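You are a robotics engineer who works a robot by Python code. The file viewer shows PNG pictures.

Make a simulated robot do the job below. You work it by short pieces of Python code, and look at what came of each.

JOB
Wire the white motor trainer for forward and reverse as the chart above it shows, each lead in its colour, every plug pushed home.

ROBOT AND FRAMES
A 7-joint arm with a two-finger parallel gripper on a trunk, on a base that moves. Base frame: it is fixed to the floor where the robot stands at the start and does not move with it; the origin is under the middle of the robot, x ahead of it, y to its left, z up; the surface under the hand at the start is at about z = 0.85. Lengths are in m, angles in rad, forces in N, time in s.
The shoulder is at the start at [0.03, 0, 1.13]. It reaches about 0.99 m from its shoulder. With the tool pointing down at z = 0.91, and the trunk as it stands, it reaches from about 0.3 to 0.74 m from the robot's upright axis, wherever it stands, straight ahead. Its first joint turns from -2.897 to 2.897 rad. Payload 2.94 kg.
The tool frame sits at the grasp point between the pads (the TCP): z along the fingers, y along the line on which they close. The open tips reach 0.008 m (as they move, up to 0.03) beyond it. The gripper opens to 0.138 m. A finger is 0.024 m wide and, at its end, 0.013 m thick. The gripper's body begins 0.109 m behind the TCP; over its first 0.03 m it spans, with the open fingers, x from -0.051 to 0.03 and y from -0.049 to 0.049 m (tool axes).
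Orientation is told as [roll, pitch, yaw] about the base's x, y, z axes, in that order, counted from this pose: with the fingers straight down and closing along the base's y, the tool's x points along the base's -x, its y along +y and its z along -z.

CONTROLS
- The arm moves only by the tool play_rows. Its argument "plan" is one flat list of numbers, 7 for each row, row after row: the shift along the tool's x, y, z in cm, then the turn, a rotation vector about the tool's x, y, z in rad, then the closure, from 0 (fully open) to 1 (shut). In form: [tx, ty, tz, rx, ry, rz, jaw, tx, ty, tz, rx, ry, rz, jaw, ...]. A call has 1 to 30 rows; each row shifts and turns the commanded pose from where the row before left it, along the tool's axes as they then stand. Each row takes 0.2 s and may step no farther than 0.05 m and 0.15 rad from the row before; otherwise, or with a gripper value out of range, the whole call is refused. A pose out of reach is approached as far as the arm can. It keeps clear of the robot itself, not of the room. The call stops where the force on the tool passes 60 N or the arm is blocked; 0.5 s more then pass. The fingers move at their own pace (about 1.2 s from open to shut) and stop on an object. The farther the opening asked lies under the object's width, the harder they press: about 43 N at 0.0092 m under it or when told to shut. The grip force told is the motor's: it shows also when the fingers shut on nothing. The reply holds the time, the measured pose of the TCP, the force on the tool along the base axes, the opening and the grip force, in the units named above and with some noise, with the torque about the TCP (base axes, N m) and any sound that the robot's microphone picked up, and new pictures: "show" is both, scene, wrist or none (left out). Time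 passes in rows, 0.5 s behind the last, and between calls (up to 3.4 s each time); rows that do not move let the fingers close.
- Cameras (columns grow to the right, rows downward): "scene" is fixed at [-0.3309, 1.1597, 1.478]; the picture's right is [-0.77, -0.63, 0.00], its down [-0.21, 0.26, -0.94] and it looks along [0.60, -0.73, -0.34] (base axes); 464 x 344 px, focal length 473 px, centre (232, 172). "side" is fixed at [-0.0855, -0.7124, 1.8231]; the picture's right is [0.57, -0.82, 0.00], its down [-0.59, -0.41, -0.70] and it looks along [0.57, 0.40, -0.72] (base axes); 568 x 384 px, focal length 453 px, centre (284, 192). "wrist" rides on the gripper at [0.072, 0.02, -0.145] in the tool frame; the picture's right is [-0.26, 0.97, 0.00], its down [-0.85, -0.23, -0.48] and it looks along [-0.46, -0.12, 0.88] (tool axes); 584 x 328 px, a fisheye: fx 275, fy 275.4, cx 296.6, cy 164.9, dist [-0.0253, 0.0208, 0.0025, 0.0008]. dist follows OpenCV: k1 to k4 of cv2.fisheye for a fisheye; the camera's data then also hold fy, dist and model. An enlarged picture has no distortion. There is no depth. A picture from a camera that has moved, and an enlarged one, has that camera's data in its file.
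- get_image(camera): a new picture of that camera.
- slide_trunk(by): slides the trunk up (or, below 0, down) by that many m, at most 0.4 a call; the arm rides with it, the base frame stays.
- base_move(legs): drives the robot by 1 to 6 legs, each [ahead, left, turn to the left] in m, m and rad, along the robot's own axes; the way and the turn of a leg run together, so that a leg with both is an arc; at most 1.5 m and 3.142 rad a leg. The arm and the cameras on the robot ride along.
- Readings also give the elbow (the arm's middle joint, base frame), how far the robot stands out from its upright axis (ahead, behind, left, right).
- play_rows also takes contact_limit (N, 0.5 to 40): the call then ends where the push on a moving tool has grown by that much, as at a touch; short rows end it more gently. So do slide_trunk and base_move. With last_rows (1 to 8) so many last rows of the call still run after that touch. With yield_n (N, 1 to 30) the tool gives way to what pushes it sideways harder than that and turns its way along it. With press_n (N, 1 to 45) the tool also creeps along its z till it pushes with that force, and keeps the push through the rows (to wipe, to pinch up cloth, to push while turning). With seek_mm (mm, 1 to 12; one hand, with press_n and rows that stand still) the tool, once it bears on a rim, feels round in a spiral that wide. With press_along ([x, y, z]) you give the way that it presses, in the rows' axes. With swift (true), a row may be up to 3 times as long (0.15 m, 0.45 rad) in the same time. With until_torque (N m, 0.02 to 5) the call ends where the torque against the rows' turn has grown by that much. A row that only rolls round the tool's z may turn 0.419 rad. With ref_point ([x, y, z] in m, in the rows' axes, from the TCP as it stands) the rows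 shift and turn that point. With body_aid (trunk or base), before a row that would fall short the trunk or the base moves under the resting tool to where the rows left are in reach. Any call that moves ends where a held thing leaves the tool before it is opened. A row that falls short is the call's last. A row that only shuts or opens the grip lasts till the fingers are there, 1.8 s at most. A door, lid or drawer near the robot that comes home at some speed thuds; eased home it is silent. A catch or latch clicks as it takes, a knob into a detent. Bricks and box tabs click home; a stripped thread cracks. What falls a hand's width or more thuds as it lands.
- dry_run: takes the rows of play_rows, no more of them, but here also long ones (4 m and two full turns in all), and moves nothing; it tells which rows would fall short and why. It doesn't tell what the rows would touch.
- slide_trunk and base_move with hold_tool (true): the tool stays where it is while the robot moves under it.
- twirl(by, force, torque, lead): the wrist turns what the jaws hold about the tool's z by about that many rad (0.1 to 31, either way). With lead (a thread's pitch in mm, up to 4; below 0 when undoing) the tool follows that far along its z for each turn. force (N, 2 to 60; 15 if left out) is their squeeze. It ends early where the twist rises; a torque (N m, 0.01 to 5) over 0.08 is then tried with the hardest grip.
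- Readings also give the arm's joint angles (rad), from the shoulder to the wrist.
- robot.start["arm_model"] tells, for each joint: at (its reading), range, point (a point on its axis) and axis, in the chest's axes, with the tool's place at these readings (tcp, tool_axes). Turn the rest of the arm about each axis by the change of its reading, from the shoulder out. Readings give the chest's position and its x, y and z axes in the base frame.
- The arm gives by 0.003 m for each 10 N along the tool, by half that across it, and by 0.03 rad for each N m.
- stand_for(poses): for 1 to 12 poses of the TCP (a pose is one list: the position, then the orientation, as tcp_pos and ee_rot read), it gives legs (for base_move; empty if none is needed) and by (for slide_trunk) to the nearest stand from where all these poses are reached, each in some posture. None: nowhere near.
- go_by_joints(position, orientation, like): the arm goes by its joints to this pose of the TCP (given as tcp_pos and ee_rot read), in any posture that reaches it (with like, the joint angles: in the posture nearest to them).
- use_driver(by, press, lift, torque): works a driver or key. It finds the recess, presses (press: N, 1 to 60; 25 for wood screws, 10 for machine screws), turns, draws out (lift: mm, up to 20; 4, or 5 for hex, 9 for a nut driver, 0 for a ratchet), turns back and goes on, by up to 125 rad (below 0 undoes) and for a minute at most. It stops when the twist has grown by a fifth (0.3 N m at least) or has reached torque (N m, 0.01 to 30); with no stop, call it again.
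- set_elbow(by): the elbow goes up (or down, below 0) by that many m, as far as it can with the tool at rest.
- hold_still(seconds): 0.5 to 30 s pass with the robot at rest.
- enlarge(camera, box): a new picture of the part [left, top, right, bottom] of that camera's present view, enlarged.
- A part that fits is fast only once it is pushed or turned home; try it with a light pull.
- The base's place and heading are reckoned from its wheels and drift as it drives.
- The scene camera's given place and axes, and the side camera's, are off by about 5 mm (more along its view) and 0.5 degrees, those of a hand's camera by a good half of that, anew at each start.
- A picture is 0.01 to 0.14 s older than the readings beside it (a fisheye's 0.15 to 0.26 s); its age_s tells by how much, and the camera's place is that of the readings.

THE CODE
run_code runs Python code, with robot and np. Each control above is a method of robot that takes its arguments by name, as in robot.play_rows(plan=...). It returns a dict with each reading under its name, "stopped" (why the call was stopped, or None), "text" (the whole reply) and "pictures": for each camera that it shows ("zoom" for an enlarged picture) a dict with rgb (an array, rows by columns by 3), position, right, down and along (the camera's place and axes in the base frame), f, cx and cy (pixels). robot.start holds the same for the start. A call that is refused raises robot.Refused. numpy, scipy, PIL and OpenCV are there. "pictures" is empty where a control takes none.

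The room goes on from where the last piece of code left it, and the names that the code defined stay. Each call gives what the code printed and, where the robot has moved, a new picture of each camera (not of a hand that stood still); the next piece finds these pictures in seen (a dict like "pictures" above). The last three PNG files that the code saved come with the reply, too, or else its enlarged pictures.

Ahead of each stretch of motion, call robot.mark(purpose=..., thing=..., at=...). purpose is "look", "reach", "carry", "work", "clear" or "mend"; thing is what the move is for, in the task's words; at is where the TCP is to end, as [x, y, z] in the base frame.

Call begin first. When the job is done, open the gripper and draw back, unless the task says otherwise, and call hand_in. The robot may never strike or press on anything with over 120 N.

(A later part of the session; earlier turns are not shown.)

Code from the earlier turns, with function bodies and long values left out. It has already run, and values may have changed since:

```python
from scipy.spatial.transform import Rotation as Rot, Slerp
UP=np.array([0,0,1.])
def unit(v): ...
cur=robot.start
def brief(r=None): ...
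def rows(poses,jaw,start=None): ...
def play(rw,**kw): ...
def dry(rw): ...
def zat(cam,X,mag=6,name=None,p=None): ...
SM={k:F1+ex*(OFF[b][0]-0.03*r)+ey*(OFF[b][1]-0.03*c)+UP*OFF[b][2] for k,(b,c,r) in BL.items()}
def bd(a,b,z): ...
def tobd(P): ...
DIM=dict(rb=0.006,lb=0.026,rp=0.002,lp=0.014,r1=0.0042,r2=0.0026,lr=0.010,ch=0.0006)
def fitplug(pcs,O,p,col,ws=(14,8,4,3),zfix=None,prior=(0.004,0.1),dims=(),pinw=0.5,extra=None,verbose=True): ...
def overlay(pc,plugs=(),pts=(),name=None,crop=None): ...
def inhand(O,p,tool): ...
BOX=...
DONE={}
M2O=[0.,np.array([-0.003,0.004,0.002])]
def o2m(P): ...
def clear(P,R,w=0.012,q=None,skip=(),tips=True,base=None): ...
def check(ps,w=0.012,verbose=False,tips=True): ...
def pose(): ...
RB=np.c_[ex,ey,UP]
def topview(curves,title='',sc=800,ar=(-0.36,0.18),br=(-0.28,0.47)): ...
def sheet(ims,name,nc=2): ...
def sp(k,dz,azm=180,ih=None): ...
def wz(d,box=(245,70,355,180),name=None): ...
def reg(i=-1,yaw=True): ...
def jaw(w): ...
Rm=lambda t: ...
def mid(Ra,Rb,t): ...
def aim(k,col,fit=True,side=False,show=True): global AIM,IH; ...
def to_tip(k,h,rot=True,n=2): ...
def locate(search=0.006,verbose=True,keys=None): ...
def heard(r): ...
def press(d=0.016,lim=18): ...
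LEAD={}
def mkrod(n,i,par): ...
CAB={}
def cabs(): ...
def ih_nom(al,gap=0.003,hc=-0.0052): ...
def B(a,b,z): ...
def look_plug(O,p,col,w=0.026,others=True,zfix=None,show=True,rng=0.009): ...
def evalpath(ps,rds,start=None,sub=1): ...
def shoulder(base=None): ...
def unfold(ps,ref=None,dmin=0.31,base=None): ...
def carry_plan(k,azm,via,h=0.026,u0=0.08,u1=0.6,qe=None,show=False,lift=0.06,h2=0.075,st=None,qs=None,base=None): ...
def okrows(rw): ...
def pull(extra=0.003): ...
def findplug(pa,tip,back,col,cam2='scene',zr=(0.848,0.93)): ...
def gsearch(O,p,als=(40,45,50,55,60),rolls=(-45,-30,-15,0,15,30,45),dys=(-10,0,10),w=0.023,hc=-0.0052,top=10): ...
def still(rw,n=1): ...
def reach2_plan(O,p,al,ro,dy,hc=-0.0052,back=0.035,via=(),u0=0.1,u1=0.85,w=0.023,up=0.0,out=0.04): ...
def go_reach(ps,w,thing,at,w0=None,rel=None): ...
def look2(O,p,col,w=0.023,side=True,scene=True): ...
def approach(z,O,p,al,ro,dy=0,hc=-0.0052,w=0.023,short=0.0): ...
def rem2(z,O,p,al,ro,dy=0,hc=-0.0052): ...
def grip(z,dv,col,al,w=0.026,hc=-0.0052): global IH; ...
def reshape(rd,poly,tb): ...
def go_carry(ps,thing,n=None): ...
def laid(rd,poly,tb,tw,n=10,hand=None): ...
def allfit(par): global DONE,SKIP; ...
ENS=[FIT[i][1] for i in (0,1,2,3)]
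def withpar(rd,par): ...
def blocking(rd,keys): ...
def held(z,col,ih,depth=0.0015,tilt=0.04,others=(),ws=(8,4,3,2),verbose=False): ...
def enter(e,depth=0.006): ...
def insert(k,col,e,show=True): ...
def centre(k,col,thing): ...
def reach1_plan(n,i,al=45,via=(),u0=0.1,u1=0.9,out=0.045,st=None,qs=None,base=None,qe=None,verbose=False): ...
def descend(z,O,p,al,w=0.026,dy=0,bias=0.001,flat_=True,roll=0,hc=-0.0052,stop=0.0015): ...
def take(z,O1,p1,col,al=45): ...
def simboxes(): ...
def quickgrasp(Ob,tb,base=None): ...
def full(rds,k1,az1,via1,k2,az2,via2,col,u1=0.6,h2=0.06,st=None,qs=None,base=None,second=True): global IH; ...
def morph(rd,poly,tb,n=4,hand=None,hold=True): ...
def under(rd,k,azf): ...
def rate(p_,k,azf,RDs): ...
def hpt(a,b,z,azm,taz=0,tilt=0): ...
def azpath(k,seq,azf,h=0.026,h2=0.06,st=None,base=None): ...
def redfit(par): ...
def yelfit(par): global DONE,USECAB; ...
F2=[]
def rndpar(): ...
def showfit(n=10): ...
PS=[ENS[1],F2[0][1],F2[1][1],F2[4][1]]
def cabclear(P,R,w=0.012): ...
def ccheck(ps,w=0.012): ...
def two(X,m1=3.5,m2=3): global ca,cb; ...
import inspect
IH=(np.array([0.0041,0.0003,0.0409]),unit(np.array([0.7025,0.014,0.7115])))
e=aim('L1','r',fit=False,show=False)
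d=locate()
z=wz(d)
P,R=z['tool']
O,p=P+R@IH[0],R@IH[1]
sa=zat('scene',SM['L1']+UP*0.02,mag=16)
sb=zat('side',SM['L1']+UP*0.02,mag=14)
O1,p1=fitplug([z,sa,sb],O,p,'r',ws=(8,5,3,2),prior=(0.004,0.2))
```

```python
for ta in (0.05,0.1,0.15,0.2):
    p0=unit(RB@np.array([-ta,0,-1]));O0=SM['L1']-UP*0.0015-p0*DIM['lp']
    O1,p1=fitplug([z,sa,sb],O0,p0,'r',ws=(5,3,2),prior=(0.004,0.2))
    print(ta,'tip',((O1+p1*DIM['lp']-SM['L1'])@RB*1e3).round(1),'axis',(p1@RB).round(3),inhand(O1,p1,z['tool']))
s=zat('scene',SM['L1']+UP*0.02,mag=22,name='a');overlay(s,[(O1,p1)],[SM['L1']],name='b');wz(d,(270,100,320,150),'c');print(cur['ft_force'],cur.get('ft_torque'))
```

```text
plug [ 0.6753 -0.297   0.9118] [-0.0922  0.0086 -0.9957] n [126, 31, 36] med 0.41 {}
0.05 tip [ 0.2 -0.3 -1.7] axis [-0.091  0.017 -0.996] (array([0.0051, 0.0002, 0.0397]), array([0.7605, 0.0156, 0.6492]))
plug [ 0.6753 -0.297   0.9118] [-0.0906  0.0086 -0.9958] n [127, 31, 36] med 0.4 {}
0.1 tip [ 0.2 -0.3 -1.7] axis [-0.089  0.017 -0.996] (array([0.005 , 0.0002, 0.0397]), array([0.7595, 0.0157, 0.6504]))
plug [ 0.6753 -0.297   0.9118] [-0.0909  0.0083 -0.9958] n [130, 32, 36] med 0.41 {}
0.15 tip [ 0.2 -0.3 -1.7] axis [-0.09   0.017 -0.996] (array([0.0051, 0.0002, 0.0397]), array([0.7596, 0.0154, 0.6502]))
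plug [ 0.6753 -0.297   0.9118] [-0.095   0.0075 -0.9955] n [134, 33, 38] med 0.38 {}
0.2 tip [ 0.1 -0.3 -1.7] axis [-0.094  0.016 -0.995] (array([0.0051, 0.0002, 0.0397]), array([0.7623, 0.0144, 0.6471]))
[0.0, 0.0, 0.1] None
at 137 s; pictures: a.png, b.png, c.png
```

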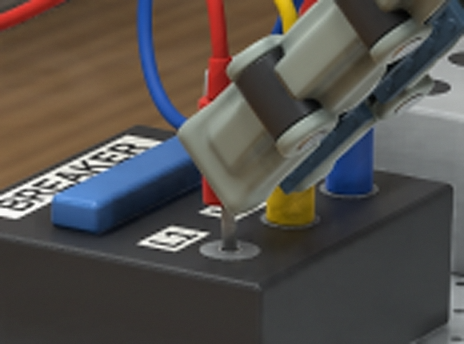

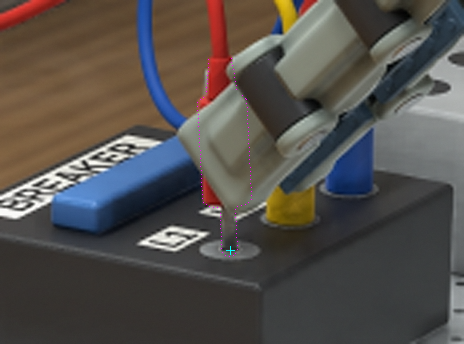

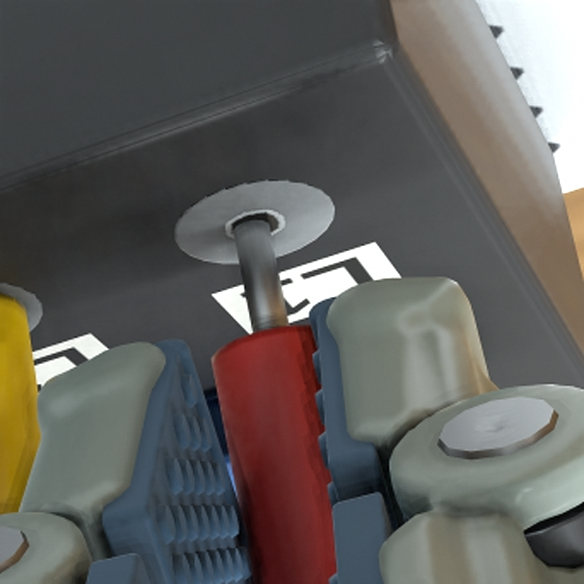

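```python
IH=(np.array([0.0051,0.0002,0.0397]),unit(np.array([0.761,0.015,0.649])))
e=aim('L1','r',fit=False,show=False)
robot.mark(purpose='mend',thing='red lead, second plug into L1',at=list(map(float,pose()[0])))
rw=to_tip('L1',-0.0015,n=1);print(rw.round(3))
tool=AIM[0];P1=tool[0]+tool[1]@rw[0,:3]/100;R1=tool[1]@Rot.from_rotvec(rw[0,3:6]).as_matrix()
play(still(rows([((tool[0]+P1)/2,mid(tool[1],R1,0.5)),(P1,R1)],1,tool)));brief();e=aim('L1','r',fit=False)
```

```text
sockets 9 L1 G1 G3 T1 T2 G5 R1 R3 R5 adj [ 0.0001 -0.0009 -0.0024  0.0009  0.0015  0.0006] rms px 0.06
IH (array([0.0051, 0.0002, 0.0397]), array([0.7608, 0.015 , 0.6488])) tip-socket mm [ 0.1 -0.3 -1.8] axis [-0.092  0.017 -0.996]
[[ 0.452  0.045 -0.154  0.003 -0.093 -0.002  1.   ]]
t 137.7 tcp [ 0.6449 -0.2927  0.9441] rot [-0.022 -0.864 -0.027] F [-0.6, -0.1, 0.1] w 0.0121 gf 43.2 
 q [-0.433, 0.576, -0.564, 2.246, -0.222, -0.478, 0.48] stop None
sockets 9 L1 G1 G3 T1 T2 G5 R1 R3 R5 adj [ 0.0013 -0.0008 -0.0002  0.0008  0.0098  0.0006] rms px 0.11
IH (array([0.0051, 0.0002, 0.0397]), array([0.7608, 0.015 , 0.6488])) tip-socket mm [-0.2  0.5 -1.7] axis [-0.012  0.003 -1.   ]
at 138 s; pictures: scene, wrist, side, a.png, b.png
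```

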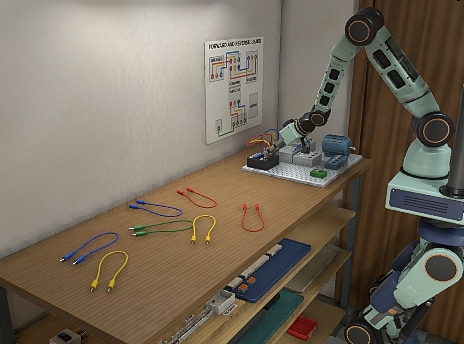

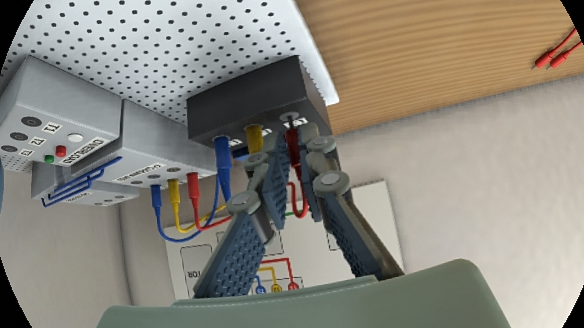

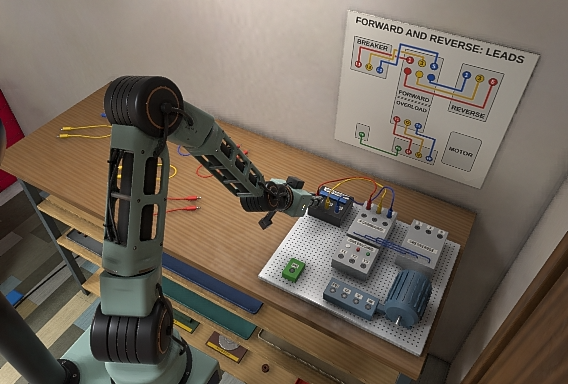

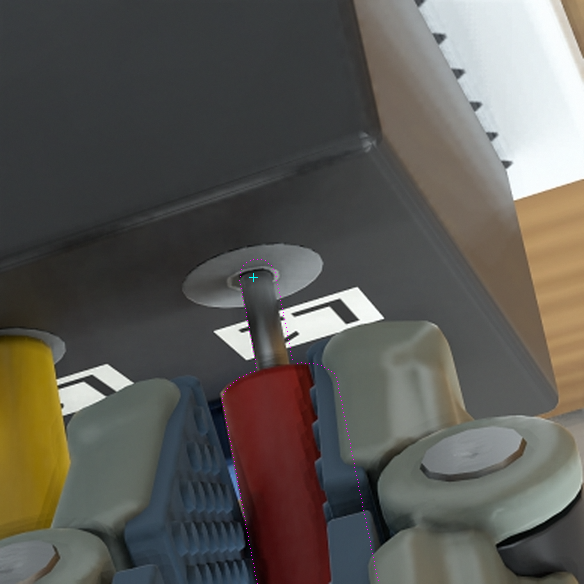

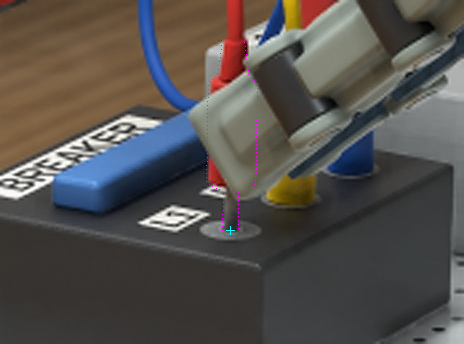

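```python
robot.mark(purpose='work',thing='red lead, second plug into L1',at=list(map(float,pose()[0]-UP*0.012)))
r=enter(e*[1,0.6,1]);e=aim('L1','r',fit=False)
```

```text
t 138.7 tcp [ 0.6465 -0.293   0.9415] rot [-0.021 -0.863 -0.029] F [-1.6, 2.3, 2.9] w 0.0121 gf 42.8 
 q [-0.422, 0.583, -0.557, 2.243, -0.229, -0.485, 0.485] stop None
sockets 9 L1 G1 G3 T1 T2 G5 R1 R3 R5 adj [-0.0004 -0.0008 -0.0023 -0.0008  0.0002 -0.0012] rms px 0.15
IH (array([0.0051, 0.0002, 0.0397]), array([0.7608, 0.015 , 0.6488])) tip-socket mm [ 0.1  0.1 -3.3] axis [-0.002  0.003 -1.   ]
at 139 s; pictures: scene, wrist, side, a.png, b.png
```

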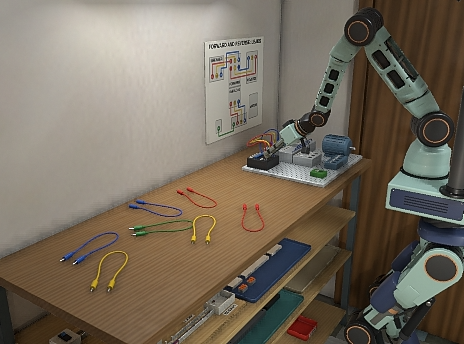

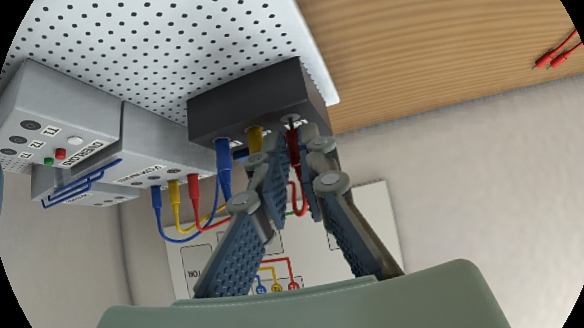

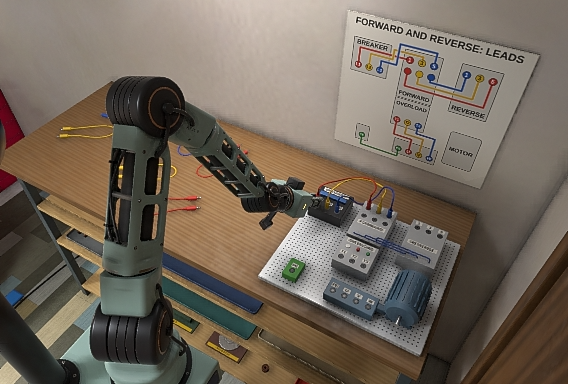

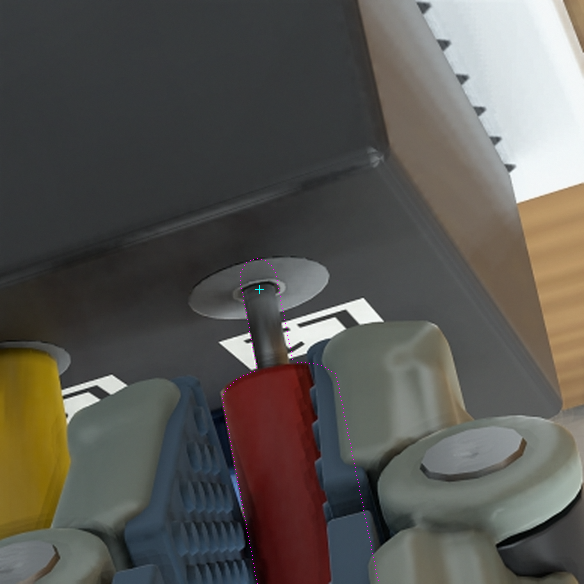

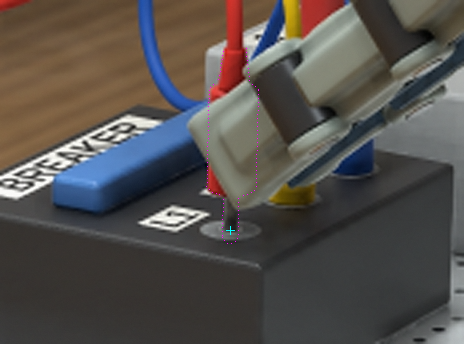

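```python
r=press(0.0138+min(e[2],-0.003)+0.0062)
if heard(r): pull()
e=aim('L1','r',fit=False)
```

```text
t 140.5 tcp [ 0.646  -0.2939  0.9297] rot [-0.022 -0.887 -0.028] F [-0.9, 0.7, 16.0] w 0.0121 gf 42.9 
 q [-0.426, 0.63, -0.557, 2.251, -0.194, -0.553, 0.476] stop None
['heard: snap']
pull 0.0102 [2.62, 2.08, -3.02] []
sockets 8 G1 G3 T1 T2 G5 R1 R3 R5 adj [ 0.0006 -0.0008 -0.0031  0.0018  0.001  -0.0001] rms px 0.06
IH (array([0.0051, 0.0002, 0.0397]), array([0.7608, 0.015 , 0.6488])) tip-socket mm [ -0.    0.1 -14.1] axis [-0.002  0.001 -1.   ]
at 141 s; pictures: scene, wrist, side, a.png, b.png
```

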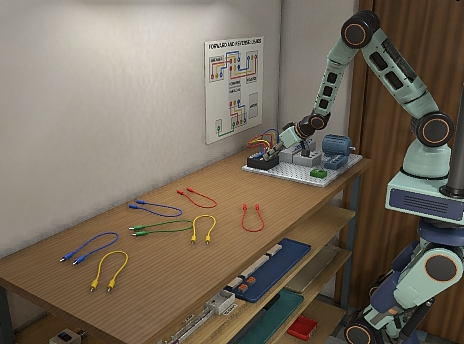

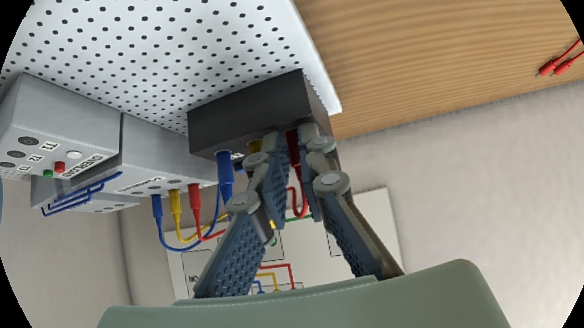

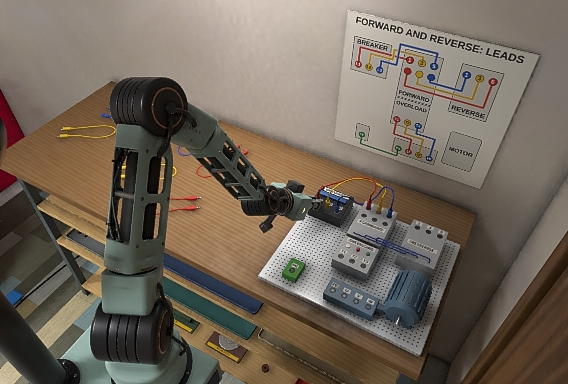

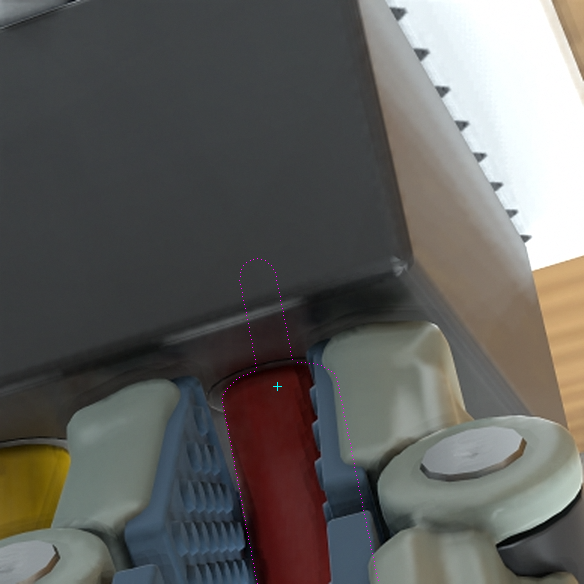

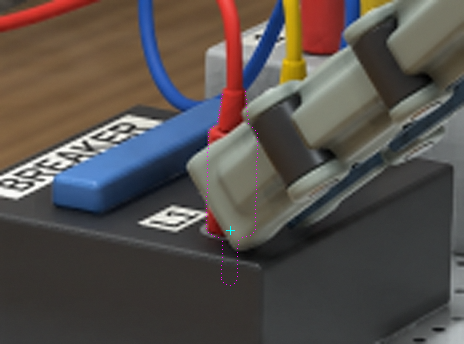

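```python
DONE['L1']='r';print(DONE);print(BOX)
D0=dict(DONE)
def table(k,extra,als=(40,45,52),azs=(130,150,165,180,195,210,225,245,270)):
    global DONE
    DONE=dict(D0);DONE.update({x:'x' for x in extra});print(k,extra)
    for al in als:
        out=[]
        for a_ in azs:
            P,R=sp(k,-0.0005,a_,ih_nom(al));own={'G':'fwd','R':'rev','T':'ovl'}.get(k[0],'mb')
            c=clear(P,R,0.012,skip=(own,));c2=clear(P,R,0.012,tips=False);c=min(c,c2)
            out.append('%d:%.0f%s/%.2f'%(a_,c[0]*1e3,c[1][-5:],np.linalg.norm(P-R[:,2]*0.272-shoulder())))
        print('  ',al,' '.join(out))
    DONE=dict(D0)
table('G1',[]);table('G3',['G1']);table('G5',['G1','G3']);table('R5',[]);table('R3',['R5']);table('R1',['R5','R3'])
print('other order')
table('G3',['G5']);table('G1',['G3','G5']);table('R3',['R1']);table('R5',['R1','R3'])
```

```text
{'F3': 'y', 'L2': 'y', 'F5': 'b', 'L3': 'b', 'F1': 'r', 'L1': 'r'}
{'table': (-0.335, 0.17, -0.265, 1.13, 0.8, 0.85), 'wall': (0.17, 0.5, -1, 2, 0, 2.5), 'rwall': (-1, 0.5, -0.8, -0.4, 0, 2.5), 'board': (-0.308, 0.042, -0.252, 0.164, 0.85, 0.862), 'brk': (-0.067, 0.026, 0.051, 0.151, 0.86, 0.9), 'lever': (-0.017, -0.002, 0.061, 0.142, 0.9, 0.909), 'fwd': (-0.11, 0.025, -0.076, 0.017, 0.86, 0.906), 'rev': (-0.11, 0.025, -0.214, -0.121, 0.86, 0.906), 'ovl': (-0.199, -0.11, -0.077, 0.017, 0.86, 0.898), 'btn': (-0.147, -0.133, -0.06, 0.0, 0.89, 0.906), 'wires': (-0.105, -0.085, -0.2, 0.0, 0.9, 0.92), 'pe': (-0.284, -0.231, 0.072, 0.11, 0.86, 0.882), 'mb': (-0.29, -0.239, -0.128, -0.005, 0.86, 0.888), 'motor': (-0.28, -0.135, -0.235, -0.138, 0.86, 0.957)}
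G1 []
   40 130:7lugF1/0.49 150:13lugF1/0.45 165:18lugF1/0.45 180:19lugF1/0.46 195:16lugF3/0.49 210:13lugF1/0.53 225:8lugF1/0.58 245:5lugF1/0.65 270:-1lugF3/0.73
   45 130:7lugF1/0.48 150:13lugF1/0.44 165:17wires/0.43 180:19lugF1/0.44 195:16lugF3/0.47 210:13lugF1/0.52 225:8lugF1/0.57 245:5lugF1/0.65 270:-1lugF3/0.74
   52 130:7lugF1/0.46 150:13wires/0.42 165:14wires/0.41 180:17wires/0.42 195:16lugF3/0.46 210:13lugF1/0.51 225:-11motor/0.57 245:-15motor/0.65 270:-2lugF3/0.75
G3 ['G1']
   40 130:-5lugG1/0.49 150:-0lugG1/0.46 165:3lugG1/0.46 180:5lugG1/0.47 195:4lugG1/0.50 210:5lugG1/0.54 225:8lugG1/0.59 245:5lugF3/0.66 270:-1lugF5/0.74
   45 130:-5lugG1/0.48 150:-0lugG1/0.44 165:3lugG1/0.44 180:5lugG1/0.45 195:4lugG1/0.49 210:5lugG1/0.54 225:8motor/0.59 245:5lugF3/0.67 270:-1lugF5/0.75
   52 130:-5lugG1/0.47 150:-1lugG1/0.42 165:3lugG1/0.42 180:5lugG1/0.43 195:4lugG1/0.47 210:2motor/0.53 225:-15motor/0.59 245:-15motor/0.67 270:-2lugF5/0.77
G5 ['G1', 'G3']
   40 130:-5lugG3/0.50 150:-0lugG3/0.47 165:3lugG3/0.47 180:5lugG3/0.49 195:4lugG3/0.52 210:5lugG3/0.56 225:8lugG3/0.61 245:5lugF5/0.68 270:5lugF5/0.76
   45 130:-5lugG3/0.48 150:-0lugG3/0.45 165:3lugG3/0.45 180:5lugG3/0.47 195:4lugG3/0.51 210:5lugG3/0.56 225:8motor/0.61 245:5lugF5/0.69 270:5lugF5/0.77
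   52 130:-5lugG3/0.47 150:-1lugG3/0.43 165:3lugG3/0.43 180:5lugG3/0.45 195:4lugG3/0.49 210:-15motor/0.55 225:-15motor/0.61 245:-15motor/0.69 270:5lugF5/0.78
R5 []
   40 130:26rev/0.57 150:26rev/0.55 165:25motor/0.56 180:24motor/0.59 195:24motor/0.63 210:26rev/0.68 225:7rwall/0.73 245:-32rwall/0.79 270:-51rwall/0.87
   45 130:24rev/0.55 150:24rev/0.53 165:10motor/0.55 180:8motor/0.58 195:8motor/0.62 210:24rev/0.67 225:-6rwall/0.73 245:-49rwall/0.80 270:-70rwall/0.88
   52 130:20rev/0.53 150:20rev/0.51 165:-9motor/0.52 180:-15motor/0.56 195:-15motor/0.61 210:18motor/0.67 225:-22rwall/0.73 245:-70rwall/0.81 270:-93rwall/0.90
R3 ['R5']
   40 130:10lugR5/0.56 150:5lugR5/0.54 165:4lugR5/0.55 180:5lugR5/0.57 195:3lugR5/0.61 210:-0lugR5/0.66 225:-6lugR5/0.71 245:-2rwall/0.77 270:-21rwall/0.85
   45 130:10lugR5/0.54 150:5lugR5/0.52 165:4lugR5/0.53 180:5lugR5/0.56 195:3lugR5/0.60 210:-0lugR5/0.65 225:-5lugR5/0.71 245:-19rwall/0.78 270:-40rwall/0.86
   52 130:10lugR5/0.52 150:5lugR5/0.50 165:4lugR5/0.51 180:-15motor/0.54 195:-15motor/0.59 210:-9motor/0.64 225:-4lugR5/0.71 245:-40rwall/0.79 270:-63rwall/0.88
R1 ['R5', 'R3']
   40 130:10lugR3/0.55 150:5lugR3/0.53 165:4lugR3/0.53 180:5lugR3/0.55 195:3lugR3/0.59 210:-0lugR3/0.63 225:-6lugR3/0.69 245:-1lugR3/0.75 270:-0lugR3/0.83
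   45 130:10lugR3/0.53 150:5lugR3/0.51 165:4lugR3/0.51 180:5lugR3/0.54 195:3lugR3/0.58 210:-0lugR3/0.63 225:-5lugR3/0.68 245:-1lugR3/0.76 270:-10rwall/0.84
   52 130:10lugR3/0.51 150:5lugR3/0.48 165:4lugR3/0.49 180:-2motor/0.52 195:-15motor/0.57 210:-15motor/0.62 225:-4lugR3/0.69 245:-10rwall/0.77 270:-33rwall/0.86
other order
G3 ['G5']
   40 130:7lugF3/0.49 150:5lugG5/0.46 165:4lugG5/0.46 180:5lugG5/0.47 195:3lugG5/0.50 210:-0lugG5/0.54 225:-6lugG5/0.59 245:-1lugG5/0.66 270:-1lugF5/0.74
   45 130:7lugF3/0.48 150:5lugG5/0.44 165:4lugG5/0.44 180:5lugG5/0.45 195:3lugG5/0.49 210:-0lugG5/0.54 225:-5lugG5/0.59 245:-1lugG5/0.67 270:-1lugF5/0.75
   52 130:7lugF3/0.47 150:5lugG5/0.42 165:4lugG5/0.42 180:5lugG5/0.43 195:3lugG5/0.47 210:-1lugG5/0.53 225:-15motor/0.59 245:-15motor/0.67 270:-2lugF5/0.77
G1 ['G3', 'G5']
   40 130:7lugF1/0.49 150:5lugG3/0.45 165:4lugG3/0.45 180:5lugG3/0.46 195:3lugG3/0.49 210:-0lugG3/0.53 225:-6lugG3/0.58 245:-1lugG3/0.65 270:-1lugF3/0.73
   45 130:7lugF1/0.48 150:5lugG3/0.44 165:4lugG3/0.43 180:5lugG3/0.44 195:3lugG3/0.47 210:-0lugG3/0.52 225:-5lugG3/0.57 245:-1lugG3/0.65 270:-1lugF3/0.74
   52 130:7lugF1/0.46 150:5lugG3/0.42 165:4lugG3/0.41 180:5lugG3/0.42 195:3lugG3/0.46 210:-1lugG3/0.51 225:-11motor/0.57 245:-15motor/0.65 270:-2lugF3/0.75
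R3 ['R1']
   40 130:-5lugR1/0.56 150:-0lugR1/0.54 165:3lugR1/0.55 180:5lugR1/0.57 195:4lugR1/0.61 210:5lugR1/0.66 225:8lugR1/0.71 245:-2rwall/0.77 270:-21rwall/0.85
   45 130:-5lugR1/0.54 150:-0lugR1/0.52 165:3lugR1/0.53 180:5lugR1/0.56 195:4lugR1/0.60 210:5lugR1/0.65 225:8lugR1/0.71 245:-19rwall/0.78 270:-40rwall/0.86
   52 130:-5lugR1/0.52 150:-1lugR1/0.50 165:3lugR1/0.51 180:-15motor/0.54 195:-15motor/0.59 210:-9motor/0.64 225:8rwall/0.71 245:-40rwall/0.79 270:-63rwall/0.88
R5 ['R1', 'R3']
   40 130:-5lugR3/0.57 150:-0lugR3/0.55 165:3lugR3/0.56 180:5lugR3/0.59 195:4lugR3/0.63 210:5lugR3/0.68 225:7rwall/0.73 245:-32rwall/0.79 270:-51rwall/0.87
   45 130:-5lugR3/0.55 150:-0lugR3/0.53 165:3lugR3/0.55 180:5lugR3/0.58 195:4lugR3/0.62 210:5lugR3/0.67 225:-6rwall/0.73 245:-49rwall/0.80 270:-70rwall/0.88
   52 130:-5lugR3/0.53 150:-1lugR3/0.51 165:-9motor/0.52 180:-15motor/0.56 195:-15motor/0.61 210:5lugR3/0.67 225:-22rwall/0.73 245:-70rwall/0.81 270:-93rwall/0.90
at 141 s; pictures: none, as the robot has not moved
```

```python
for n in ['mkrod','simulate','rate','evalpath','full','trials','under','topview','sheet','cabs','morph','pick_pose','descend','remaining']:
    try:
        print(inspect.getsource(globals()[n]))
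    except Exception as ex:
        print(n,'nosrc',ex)
print(ENS if len(str(ENS))<1500 else type(ENS));print(type(F2),type(PS))
```

```text
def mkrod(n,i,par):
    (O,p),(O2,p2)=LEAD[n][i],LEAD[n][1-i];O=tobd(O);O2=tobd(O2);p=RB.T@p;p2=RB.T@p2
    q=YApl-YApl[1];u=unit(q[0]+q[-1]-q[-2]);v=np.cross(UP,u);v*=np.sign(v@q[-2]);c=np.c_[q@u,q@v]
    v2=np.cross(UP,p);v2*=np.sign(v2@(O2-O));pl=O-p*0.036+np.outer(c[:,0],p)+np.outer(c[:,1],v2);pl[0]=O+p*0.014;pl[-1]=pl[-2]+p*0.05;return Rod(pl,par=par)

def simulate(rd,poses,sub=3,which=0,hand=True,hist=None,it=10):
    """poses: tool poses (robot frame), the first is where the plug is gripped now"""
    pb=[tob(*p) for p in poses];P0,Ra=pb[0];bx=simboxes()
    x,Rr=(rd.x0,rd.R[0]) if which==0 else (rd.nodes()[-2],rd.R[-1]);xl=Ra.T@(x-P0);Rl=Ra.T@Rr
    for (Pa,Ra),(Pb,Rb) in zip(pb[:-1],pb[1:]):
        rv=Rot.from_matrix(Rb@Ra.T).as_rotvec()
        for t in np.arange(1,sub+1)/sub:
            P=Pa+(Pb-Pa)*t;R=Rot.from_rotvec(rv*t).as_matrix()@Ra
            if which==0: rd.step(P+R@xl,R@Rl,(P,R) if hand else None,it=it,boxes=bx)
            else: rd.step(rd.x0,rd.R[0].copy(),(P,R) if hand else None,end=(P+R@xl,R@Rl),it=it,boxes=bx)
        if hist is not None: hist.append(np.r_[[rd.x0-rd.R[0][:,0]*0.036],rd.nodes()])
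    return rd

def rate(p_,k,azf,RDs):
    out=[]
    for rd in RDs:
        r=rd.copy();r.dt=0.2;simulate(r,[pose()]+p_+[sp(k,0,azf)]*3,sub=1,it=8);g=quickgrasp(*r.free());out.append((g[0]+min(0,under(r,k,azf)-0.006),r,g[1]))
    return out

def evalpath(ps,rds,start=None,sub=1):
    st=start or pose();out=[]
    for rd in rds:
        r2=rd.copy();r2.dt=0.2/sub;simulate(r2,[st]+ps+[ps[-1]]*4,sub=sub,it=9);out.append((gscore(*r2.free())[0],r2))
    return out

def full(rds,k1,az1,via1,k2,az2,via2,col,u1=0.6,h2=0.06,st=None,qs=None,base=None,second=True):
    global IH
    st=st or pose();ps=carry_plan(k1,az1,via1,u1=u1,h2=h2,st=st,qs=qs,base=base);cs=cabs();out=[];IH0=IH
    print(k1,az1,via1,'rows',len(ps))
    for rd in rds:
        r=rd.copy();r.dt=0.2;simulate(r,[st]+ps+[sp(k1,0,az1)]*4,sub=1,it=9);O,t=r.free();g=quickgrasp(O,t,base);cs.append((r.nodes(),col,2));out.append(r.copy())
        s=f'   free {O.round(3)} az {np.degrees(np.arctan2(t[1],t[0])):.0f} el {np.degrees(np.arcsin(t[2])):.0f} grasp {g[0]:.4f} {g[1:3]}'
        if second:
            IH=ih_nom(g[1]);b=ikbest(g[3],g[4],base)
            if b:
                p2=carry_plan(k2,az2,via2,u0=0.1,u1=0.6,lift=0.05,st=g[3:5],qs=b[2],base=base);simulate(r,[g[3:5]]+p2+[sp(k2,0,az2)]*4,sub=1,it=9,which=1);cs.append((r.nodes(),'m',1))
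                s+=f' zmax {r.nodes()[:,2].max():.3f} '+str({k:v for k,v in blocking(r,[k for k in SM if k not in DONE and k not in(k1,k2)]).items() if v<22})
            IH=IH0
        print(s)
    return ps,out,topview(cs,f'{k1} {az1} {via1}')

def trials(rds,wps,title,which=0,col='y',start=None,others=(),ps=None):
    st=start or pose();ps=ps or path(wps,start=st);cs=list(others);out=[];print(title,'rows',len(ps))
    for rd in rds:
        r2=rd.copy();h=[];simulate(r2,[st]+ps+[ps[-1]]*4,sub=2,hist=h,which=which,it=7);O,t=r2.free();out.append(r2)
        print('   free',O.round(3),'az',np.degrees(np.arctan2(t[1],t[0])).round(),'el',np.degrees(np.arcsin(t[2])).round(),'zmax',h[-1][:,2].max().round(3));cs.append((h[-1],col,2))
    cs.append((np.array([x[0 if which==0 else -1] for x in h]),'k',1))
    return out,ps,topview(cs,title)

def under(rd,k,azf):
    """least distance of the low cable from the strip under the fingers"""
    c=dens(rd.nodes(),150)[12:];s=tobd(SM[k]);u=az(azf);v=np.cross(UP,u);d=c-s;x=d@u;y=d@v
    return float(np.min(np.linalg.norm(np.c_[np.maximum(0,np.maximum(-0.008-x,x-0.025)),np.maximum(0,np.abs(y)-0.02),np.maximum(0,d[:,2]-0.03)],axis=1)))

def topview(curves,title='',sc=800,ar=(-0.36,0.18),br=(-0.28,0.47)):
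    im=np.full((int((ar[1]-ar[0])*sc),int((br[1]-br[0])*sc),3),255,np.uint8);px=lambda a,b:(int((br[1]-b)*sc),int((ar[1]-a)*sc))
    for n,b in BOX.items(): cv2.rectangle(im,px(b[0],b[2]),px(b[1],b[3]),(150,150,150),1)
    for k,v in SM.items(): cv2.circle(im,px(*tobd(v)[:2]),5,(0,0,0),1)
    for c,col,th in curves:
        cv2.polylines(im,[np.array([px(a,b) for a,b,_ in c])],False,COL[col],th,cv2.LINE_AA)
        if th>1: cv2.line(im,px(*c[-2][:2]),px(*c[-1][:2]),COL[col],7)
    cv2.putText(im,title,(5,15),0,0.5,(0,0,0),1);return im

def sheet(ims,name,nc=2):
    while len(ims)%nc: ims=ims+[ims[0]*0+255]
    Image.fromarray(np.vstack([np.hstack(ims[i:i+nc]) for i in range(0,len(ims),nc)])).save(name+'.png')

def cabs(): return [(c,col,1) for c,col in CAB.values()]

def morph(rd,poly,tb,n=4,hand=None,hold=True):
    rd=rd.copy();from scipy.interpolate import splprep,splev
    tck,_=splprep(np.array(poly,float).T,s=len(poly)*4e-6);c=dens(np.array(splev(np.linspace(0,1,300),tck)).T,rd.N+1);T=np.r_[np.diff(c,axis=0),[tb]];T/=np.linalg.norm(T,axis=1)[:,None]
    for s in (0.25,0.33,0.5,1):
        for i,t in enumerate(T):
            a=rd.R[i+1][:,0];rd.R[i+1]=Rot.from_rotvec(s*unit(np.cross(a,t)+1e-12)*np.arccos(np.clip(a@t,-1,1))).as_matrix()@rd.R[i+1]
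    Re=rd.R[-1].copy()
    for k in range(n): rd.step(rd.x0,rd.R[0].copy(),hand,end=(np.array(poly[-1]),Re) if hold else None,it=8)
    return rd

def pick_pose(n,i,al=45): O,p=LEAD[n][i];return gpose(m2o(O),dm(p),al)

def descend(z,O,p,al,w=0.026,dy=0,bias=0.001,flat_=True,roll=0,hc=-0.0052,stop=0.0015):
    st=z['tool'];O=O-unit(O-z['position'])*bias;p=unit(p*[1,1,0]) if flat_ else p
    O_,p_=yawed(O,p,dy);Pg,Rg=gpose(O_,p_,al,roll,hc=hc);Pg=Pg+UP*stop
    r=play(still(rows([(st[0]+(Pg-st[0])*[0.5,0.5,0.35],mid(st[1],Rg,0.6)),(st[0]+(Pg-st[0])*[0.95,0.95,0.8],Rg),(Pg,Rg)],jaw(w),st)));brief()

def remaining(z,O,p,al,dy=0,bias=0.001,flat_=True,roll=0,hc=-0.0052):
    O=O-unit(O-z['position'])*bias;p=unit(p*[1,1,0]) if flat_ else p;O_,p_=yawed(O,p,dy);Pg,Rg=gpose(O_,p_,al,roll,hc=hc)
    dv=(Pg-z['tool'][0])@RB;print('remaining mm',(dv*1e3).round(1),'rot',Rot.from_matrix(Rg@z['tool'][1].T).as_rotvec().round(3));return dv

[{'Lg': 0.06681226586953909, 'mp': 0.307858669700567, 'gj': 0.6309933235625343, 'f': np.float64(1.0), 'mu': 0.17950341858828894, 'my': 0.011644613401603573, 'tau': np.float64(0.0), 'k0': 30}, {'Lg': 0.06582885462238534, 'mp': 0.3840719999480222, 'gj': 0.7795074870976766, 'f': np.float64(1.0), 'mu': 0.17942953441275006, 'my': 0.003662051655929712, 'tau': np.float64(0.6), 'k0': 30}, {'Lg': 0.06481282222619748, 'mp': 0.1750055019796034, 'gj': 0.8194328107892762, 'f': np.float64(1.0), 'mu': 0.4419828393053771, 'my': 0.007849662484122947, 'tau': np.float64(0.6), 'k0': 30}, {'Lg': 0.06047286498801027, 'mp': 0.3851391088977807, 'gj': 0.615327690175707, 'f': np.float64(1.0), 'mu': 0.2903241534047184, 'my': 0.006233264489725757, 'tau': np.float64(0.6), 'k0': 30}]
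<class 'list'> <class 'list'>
at 141 s; pictures: none, as the robot has not moved
```

```python
locate();reg();print(M2O)
ps,Pg,Rg=reach1_plan('rB',1,45,via=[(-0.14,0.25,1.02)],verbose=True)
print([tobd(o2m(P)).round(3).tolist() for P,R in ps]);ccheck(ps[1:],0.026)
rw=rows(ps,jaw(0.026));print(okrows(rw));r=dry(rw[:30])
two(LEAD['rB'][1][0],6,6)
```

```text
sockets 8 G1 G3 T1 T2 G5 R1 R3 R5 adj [ 0.0006 -0.0007 -0.0031  0.0018  0.0011 -0.0001] rms px 0.06
M2O 0.002 [-0.0009  0.0004  0.0033]
[0.0019539540009024126, array([-0.0009,  0.0004,  0.0033])]
    2.7 [-1.44  1.1  -0.79  1.55 -0.06  0.95 -1.21]
    3.36 [-0.94  0.91 -0.03  1.55 -0.79  1.15 -0.71]
    6.14 [-1.33  1.02 -0.61  1.55  2.86 -0.97  2.09]
rows 23 ik 0.0 q_end [-1.22  0.88 -0.43  1.55 -0.47  1.08 -0.96] max dq 0.12 min clear 0 (0.0265, 'plugL1', (-0.012, -0.013, 0.03)) end (0.0406, 'table', (-0.012, -0.013, 0.03))
[-0.53  0.47 -0.63  2.33 -0.2  -0.42  0.39] (0.0265, 'plugL1', (-0.012, -0.013, 0.03))
[-0.63  0.41 -0.69  2.34 -0.18 -0.33  0.3 ] (0.0428, 'plugL1', (-0.012, -0.013, 0.03))
[-0.75  0.39 -0.77  2.32 -0.17 -0.22  0.2 ] (0.0537, 'plugL1', (-0.012, -0.026, 0.03))
[-0.87  0.38 -0.85  2.29 -0.16 -0.11  0.12] (0.0672, 'plugL1', (0.0, -0.026, 0.03))
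[-0.99  0.38 -0.92  2.26 -0.18 -0.01  0.07] (0.0826, 'plugL1', (0.0, -0.026, 0.03))
[-1.08  0.38 -0.97  2.23 -0.22  0.09  0.02] (0.0981, 'plugL1', (0.012, -0.026, 0.03))
[-1.14  0.37 -0.99  2.19 -0.27  0.19 -0.02] (0.1142, 'plugL1', (0.012, -0.026, 0.03))
[-1.18  0.38 -0.98  2.16 -0.3   0.28 -0.06] (0.1263, 'table', (0.012, 0.026, 0.03))
[-1.21  0.39 -0.95  2.13 -0.34  0.35 -0.1 ] (0.1252, 'table', (0.012, 0.026, 0.03))
[-1.22  0.41 -0.91  2.1  -0.36  0.42 -0.15] (0.1226, 'table', (0.012, 0.026, 0.03))
[-1.23  0.43 -0.86  2.06 -0.38  0.49 -0.21] (0.1205, 'table', (0.012, 0.026, 0.03))
[-1.23  0.45 -0.82  2.02 -0.39  0.56 -0.27] (0.1169, 'table', (-0.012, 0.026, 0.03))
[-1.24  0.48 -0.77  1.98 -0.4   0.63 -0.34] (0.1133, 'table', (-0.012, 0.026, 0.03))
[-1.24  0.51 -0.72  1.94 -0.4   0.7  -0.41] (0.11, 'table', (-0.012, 0.026, 0.03))
[-1.24  0.54 -0.68  1.89 -0.41  0.76 -0.48] (0.1072, 'table', (-0.012, 0.026, 0.03))
[-1.24  0.57 -0.64  1.84 -0.42  0.83 -0.56] (0.1048, 'table', (-0.012, 0.026, 0.03))
[-1.24  0.61 -0.59  1.79 -0.42  0.9  -0.64] (0.1027, 'table', (-0.012, 0.026, 0.03))
[-1.25  0.65 -0.55  1.73 -0.43  0.97 -0.72] (0.1011, 'table', (-0.012, 0.026, 0.03))
[-1.25  0.69 -0.52  1.67 -0.44  1.04 -0.8 ] (0.0998, 'table', (-0.012, 0.026, 0.03))
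[-1.25  0.74 -0.48  1.6  -0.45  1.1  -0.88] (0.0972, 'table', (-0.012, 0.026, 0.03))
[-1.24  0.79 -0.45  1.56 -0.46  1.13 -0.94] (0.0841, 'table', (-0.012, 0.026, 0.03))
[-1.23  0.85 -0.43  1.55 -0.47  1.11 -0.98] (0.0593, 'table', (-0.012, 0.026, 0.03))
[-1.22  0.88 -0.43  1.55 -0.47  1.08 -0.96] (0.0406, 'table', (-0.012, -0.013, 0.03))
[[-0.087, 0.137, 0.943], [-0.104, 0.147, 0.962], [-0.114, 0.16, 0.976], [-0.119, 0.176, 0.984], [-0.123, 0.192, 0.992], [-0.128, 0.208, 1.0], [-0.133, 0.225, 1.008], [-0.138, 0.241, 1.014], [-0.143, 0.258, 1.017], [-0.149, 0.275, 1.016], [-0.155, 0.292, 1.013], [-0.162, 0.31, 1.01], [-0.168, 0.328, 1.007], [-0.175, 0.345, 1.004], [-0.181, 0.363, 1.001], [-0.188, 0.381, 0.997], [-0.194, 0.399, 0.994], [-0.201, 0.417, 0.991], [-0.208, 0.435, 0.988], [-0.214, 0.453, 0.985], [-0.22, 0.47, 0.98], [-0.223, 0.48, 0.965], [-0.221, 0.48, 0.938], [-0.219, 0.476, 0.92]]
  cables 0 (0.035, 'y1', (-0.012, -0.026, 0.03)) end (0.38, 'y1', (0.012, 0.026, 0.03))
True
every row is in reach
at 141 s; pictures: scene, wrist, side, a.png, b.png
```

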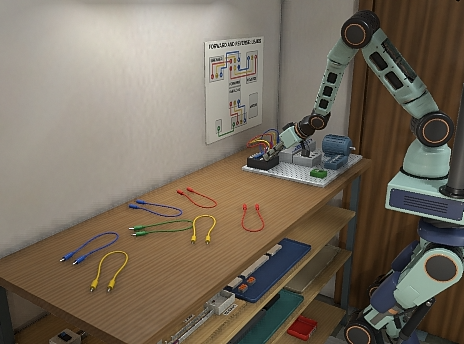

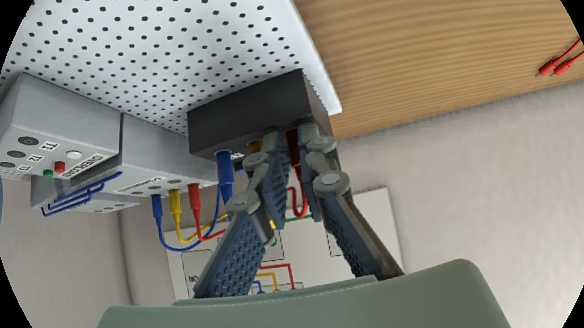

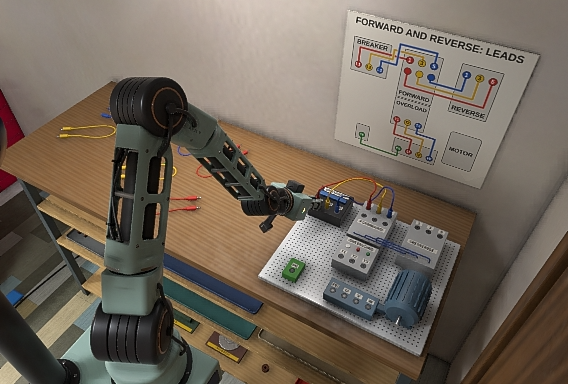

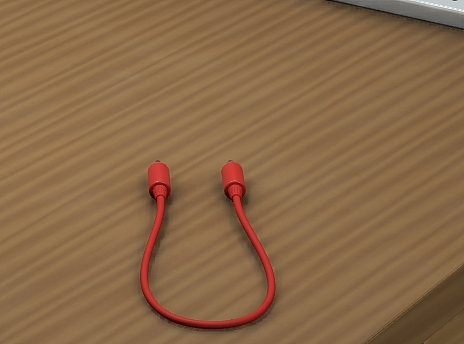

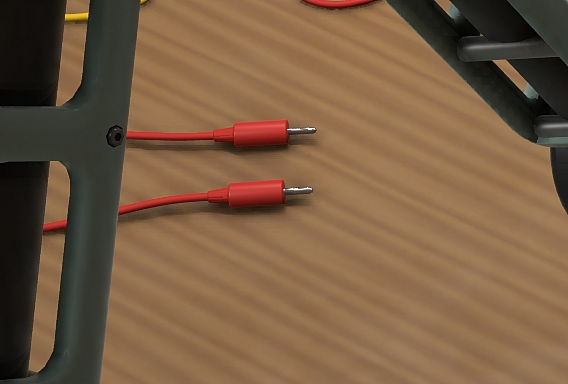

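```python
M2O[1]=np.array([-0.001,0.001,0.0015])
ps,Pg,Rg=reach1_plan('rB',1,45,via=[(-0.14,0.25,1.01)])
go_reach(ps,0.026,'red lead for FORWARD to REVERSE, first plug',Pg,w0=0.0188,rel='red lead, plug in L1')
z,O1,p1=look_plug(*LEAD['rB'][1],'r')
ca=zat('scene',bd(0.0,0.05,0.94),mag=6,name='b');cb=zat('side',bd(0.0,0.05,0.94),mag=5,name='c')
```

```text
2.7 [-1.44  1.1  -0.79  1.55 -0.06  0.95 -1.21]
    3.36 [-0.94  0.92 -0.03  1.55 -0.8   1.15 -0.71]
    6.14 [-1.32  1.02 -0.6   1.55  2.86 -0.97  2.09]
rows 23 ik 0.0 q_end [-1.22  0.89 -0.42  1.55 -0.47  1.08 -0.95] max dq 0.12 min clear 0 (0.0271, 'plugL1', (-0.012, -0.013, 0.03)) end (0.0406, 'table', (-0.012, -0.013, 0.03))
t 147.9 tcp [0.4685 0.0318 0.9207] rot [0.001 0.785 2.263] F [0.0, -0.8, 0.2] w 0.0256 gf 0.1 
 q [-1.216, 0.885, -0.417, 1.553, -0.476, 1.08, -0.951] stop None
plug [0.4961 0.0011 0.8536] [ 0.6475 -0.7621 -0.0025] n [169] med 0.26 {}
seen-map mm [0.1 0.7 0. ] az -55.1 el -0.1 fk-cam tool mm [-0.9 -0.9  0.3]
at 148 s; pictures: scene, wrist, side, a.png, b.png, c.png
```

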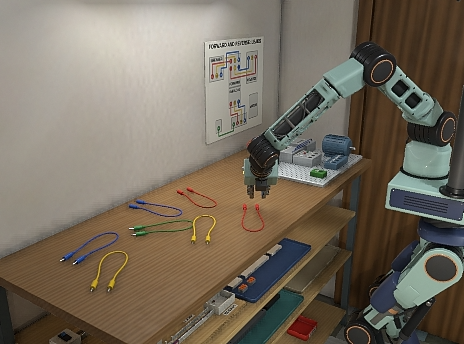

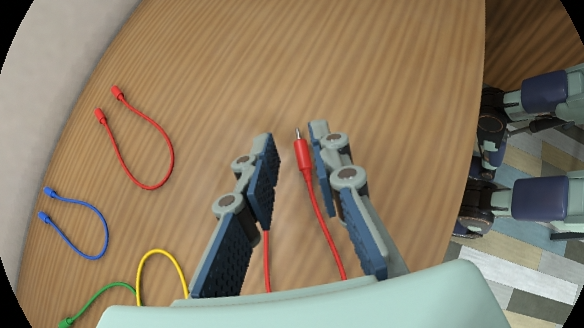

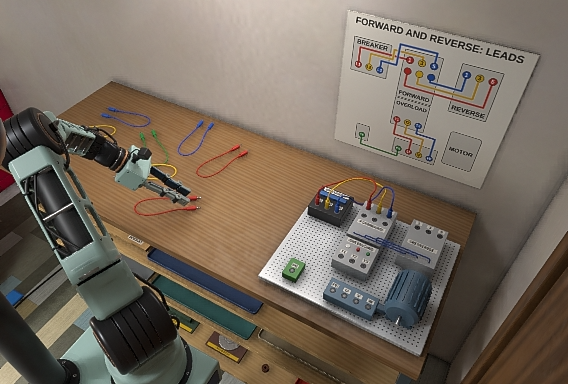

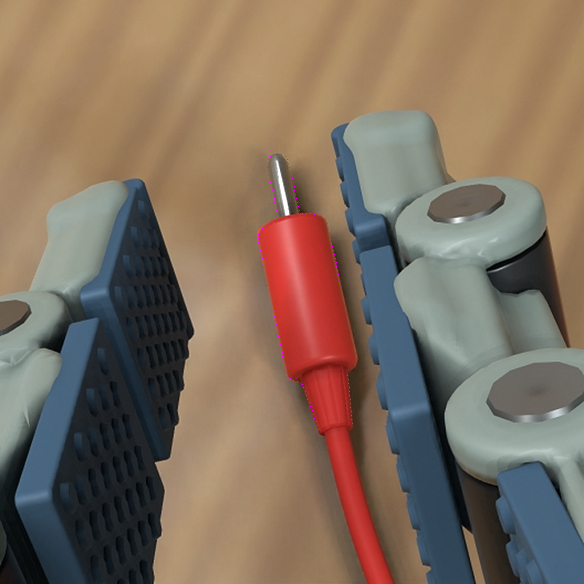

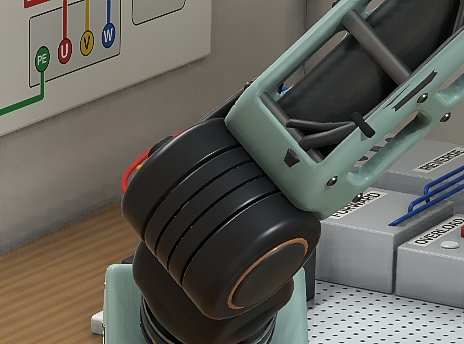

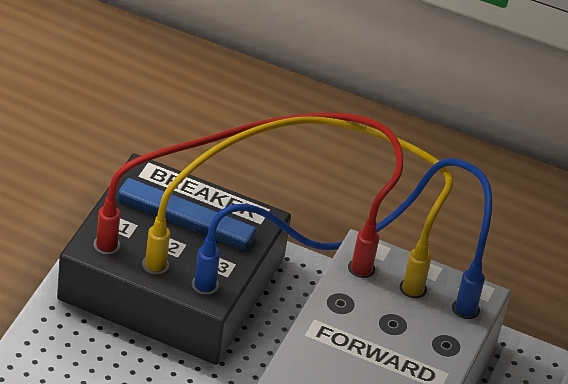

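```python
ok=take(z,O1,p1,'r')
```

```text
t 148.8 tcp [0.4708 0.0253 0.8815] rot [-0.001  0.786  2.278] F [0.6, -0.1, -0.3] w 0.0256 gf 0.1 
 q [-1.204, 0.949, -0.408, 1.567, -0.489, 1.007, -0.911] stop None
plug [0.4959 0.001  0.8541] [ 0.6485 -0.7612 -0.0066] n [227] med 0.16 {}
seen-map mm [-0.2 -0.   0.5] az -55.0 el -0.4 fk-cam tool mm [ 0.1 -1.7  0.4]
remaining mm [ 1.1  0.2 -2.1] rot [ 0.001 -0.001 -0.001]
t 149.9 tcp [0.4741 0.028  0.8812] rot [-0.001  0.786  2.278] F [-0.3, 0.3, -0.1] w 0.012 gf 40.0 
 q [-1.201, 0.953, -0.407, 1.56, -0.489, 1.005, -0.915] stop None
plug [0.4965 0.0027 0.8558] [ 0.6573 -0.7537  0.0022] n [98] med 0.05 {}
IH (array([ 0.0052, -0.0003,  0.0397]), array([ 0.7079, -0.0124,  0.7062])) nominal (array([0.0058, 0.    , 0.0399]), array([0.7071, 0.    , 0.7071]))
at 150 s; pictures: scene, wrist, side, a.png
```

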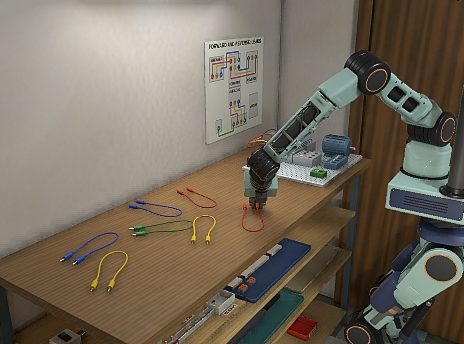

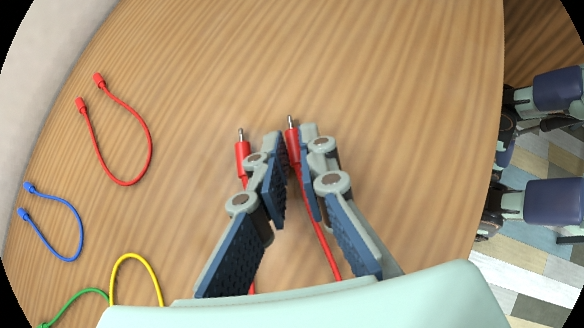

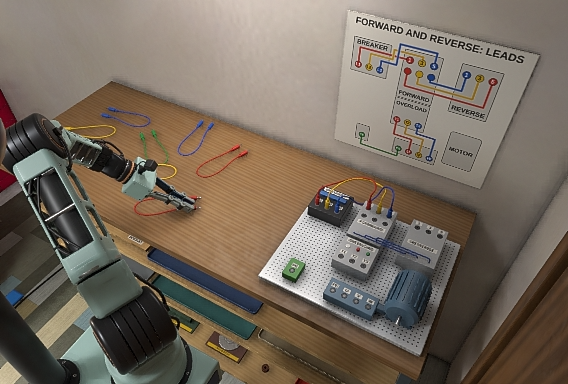

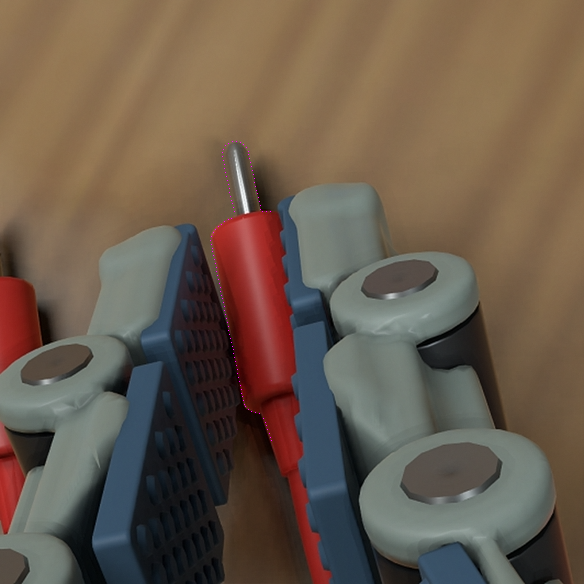

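```python
import time
print(len(ENS),len(F2),len(PS),str(F2[0])[:300],str(PS[0])[:300])
CAB['r1']=(np.array([(-0.048,0.131,0.936),(-0.04,0.131,0.955),(0.0,0.125,0.96),(0.06,0.095,0.955),(0.07,0.05,0.96),(0.04,0.01,0.975),(0.01,0.0,0.97),(0,0,0.942)]),'r')
t0=time.time()
RD=[mkrod('rB',1,p) for p in ENS]
ps=carry_plan('G1',225,[(-0.21,0.36,1.08),(-0.19,0.2,1.16),(-0.16,0.11,1.13),(-0.07,0.03,1.0)],u0=0.06,u1=0.5,h2=0.06,show=True)
check(ps[1:],verbose=False)
out=rate(ps,'G1',225,RD);print(time.time()-t0)
for s,r,al in out:
    O,t=r.free();print(round(s,4),al,O.round(3),t.round(2),under(r,'G1',225))
sheet([topview(cabs()+[(r.nodes(),'r',2) for s,r,al in out])],'a',1)
```

```text
4 34 4 ([np.float64(0.048521472205268076), np.float64(0.026717793874210357), np.float64(0.03610758049352974), np.float64(0.07724053186235545), np.float64(0.022470629033880085)], {'Lg': 0.06158577655805238, 'mp': 0.10121709941536947, 'gj': 1.487324786410059, 'f': np.float64(0.5), 'mu': 0.6335828927902808, ' {'Lg': 0.06582885462238534, 'mp': 0.3840719999480222, 'gj': 0.7795074870976766, 'f': np.float64(1.0), 'mu': 0.17942953441275006, 'my': 0.003662051655929712, 'tau': np.float64(0.6), 'k0': 30}
    2.38 [ 1.18  1.02  0.89  1.45  0.08  0.76 -1.47]
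    2.49 [ 0.76  0.82  0.17  1.45  0.85  0.95 -1.95]
    3.37 [ 0.17  0.97 -0.78  1.45  1.49  1.4  -2.15]
    8.28 [ 1.11  0.95  0.74  1.45 -2.86 -0.78  1.54]
rows 29 ik 0.0 q_end [ 0.28  0.89 -0.57  1.45  1.35  1.28 -2.14] max dq 0.12 min clear 28 (0.0115, 'plugF1', (-0.012, -0.019, 0.03)) end (0.0115, 'plugF1', (-0.012, -0.019, 0.03))
3.9219651222229004
-0.0326 45 [-0.129  0.183  0.818] [-0.76  0.31 -0.57] 0.03085630687066562
-0.033 45 [-0.144  0.178  0.805] [-0.67  0.2  -0.72] 0.031224537239215047
-0.0114 45 [-0.12   0.178  0.83 ] [-0.59  0.63 -0.5 ] 0.03211909751535392
-0.0312 45 [-0.153  0.178  0.807] [-0.68  0.25 -0.69] 0.031045110098128634
at 150 s; pictures: a.png
```

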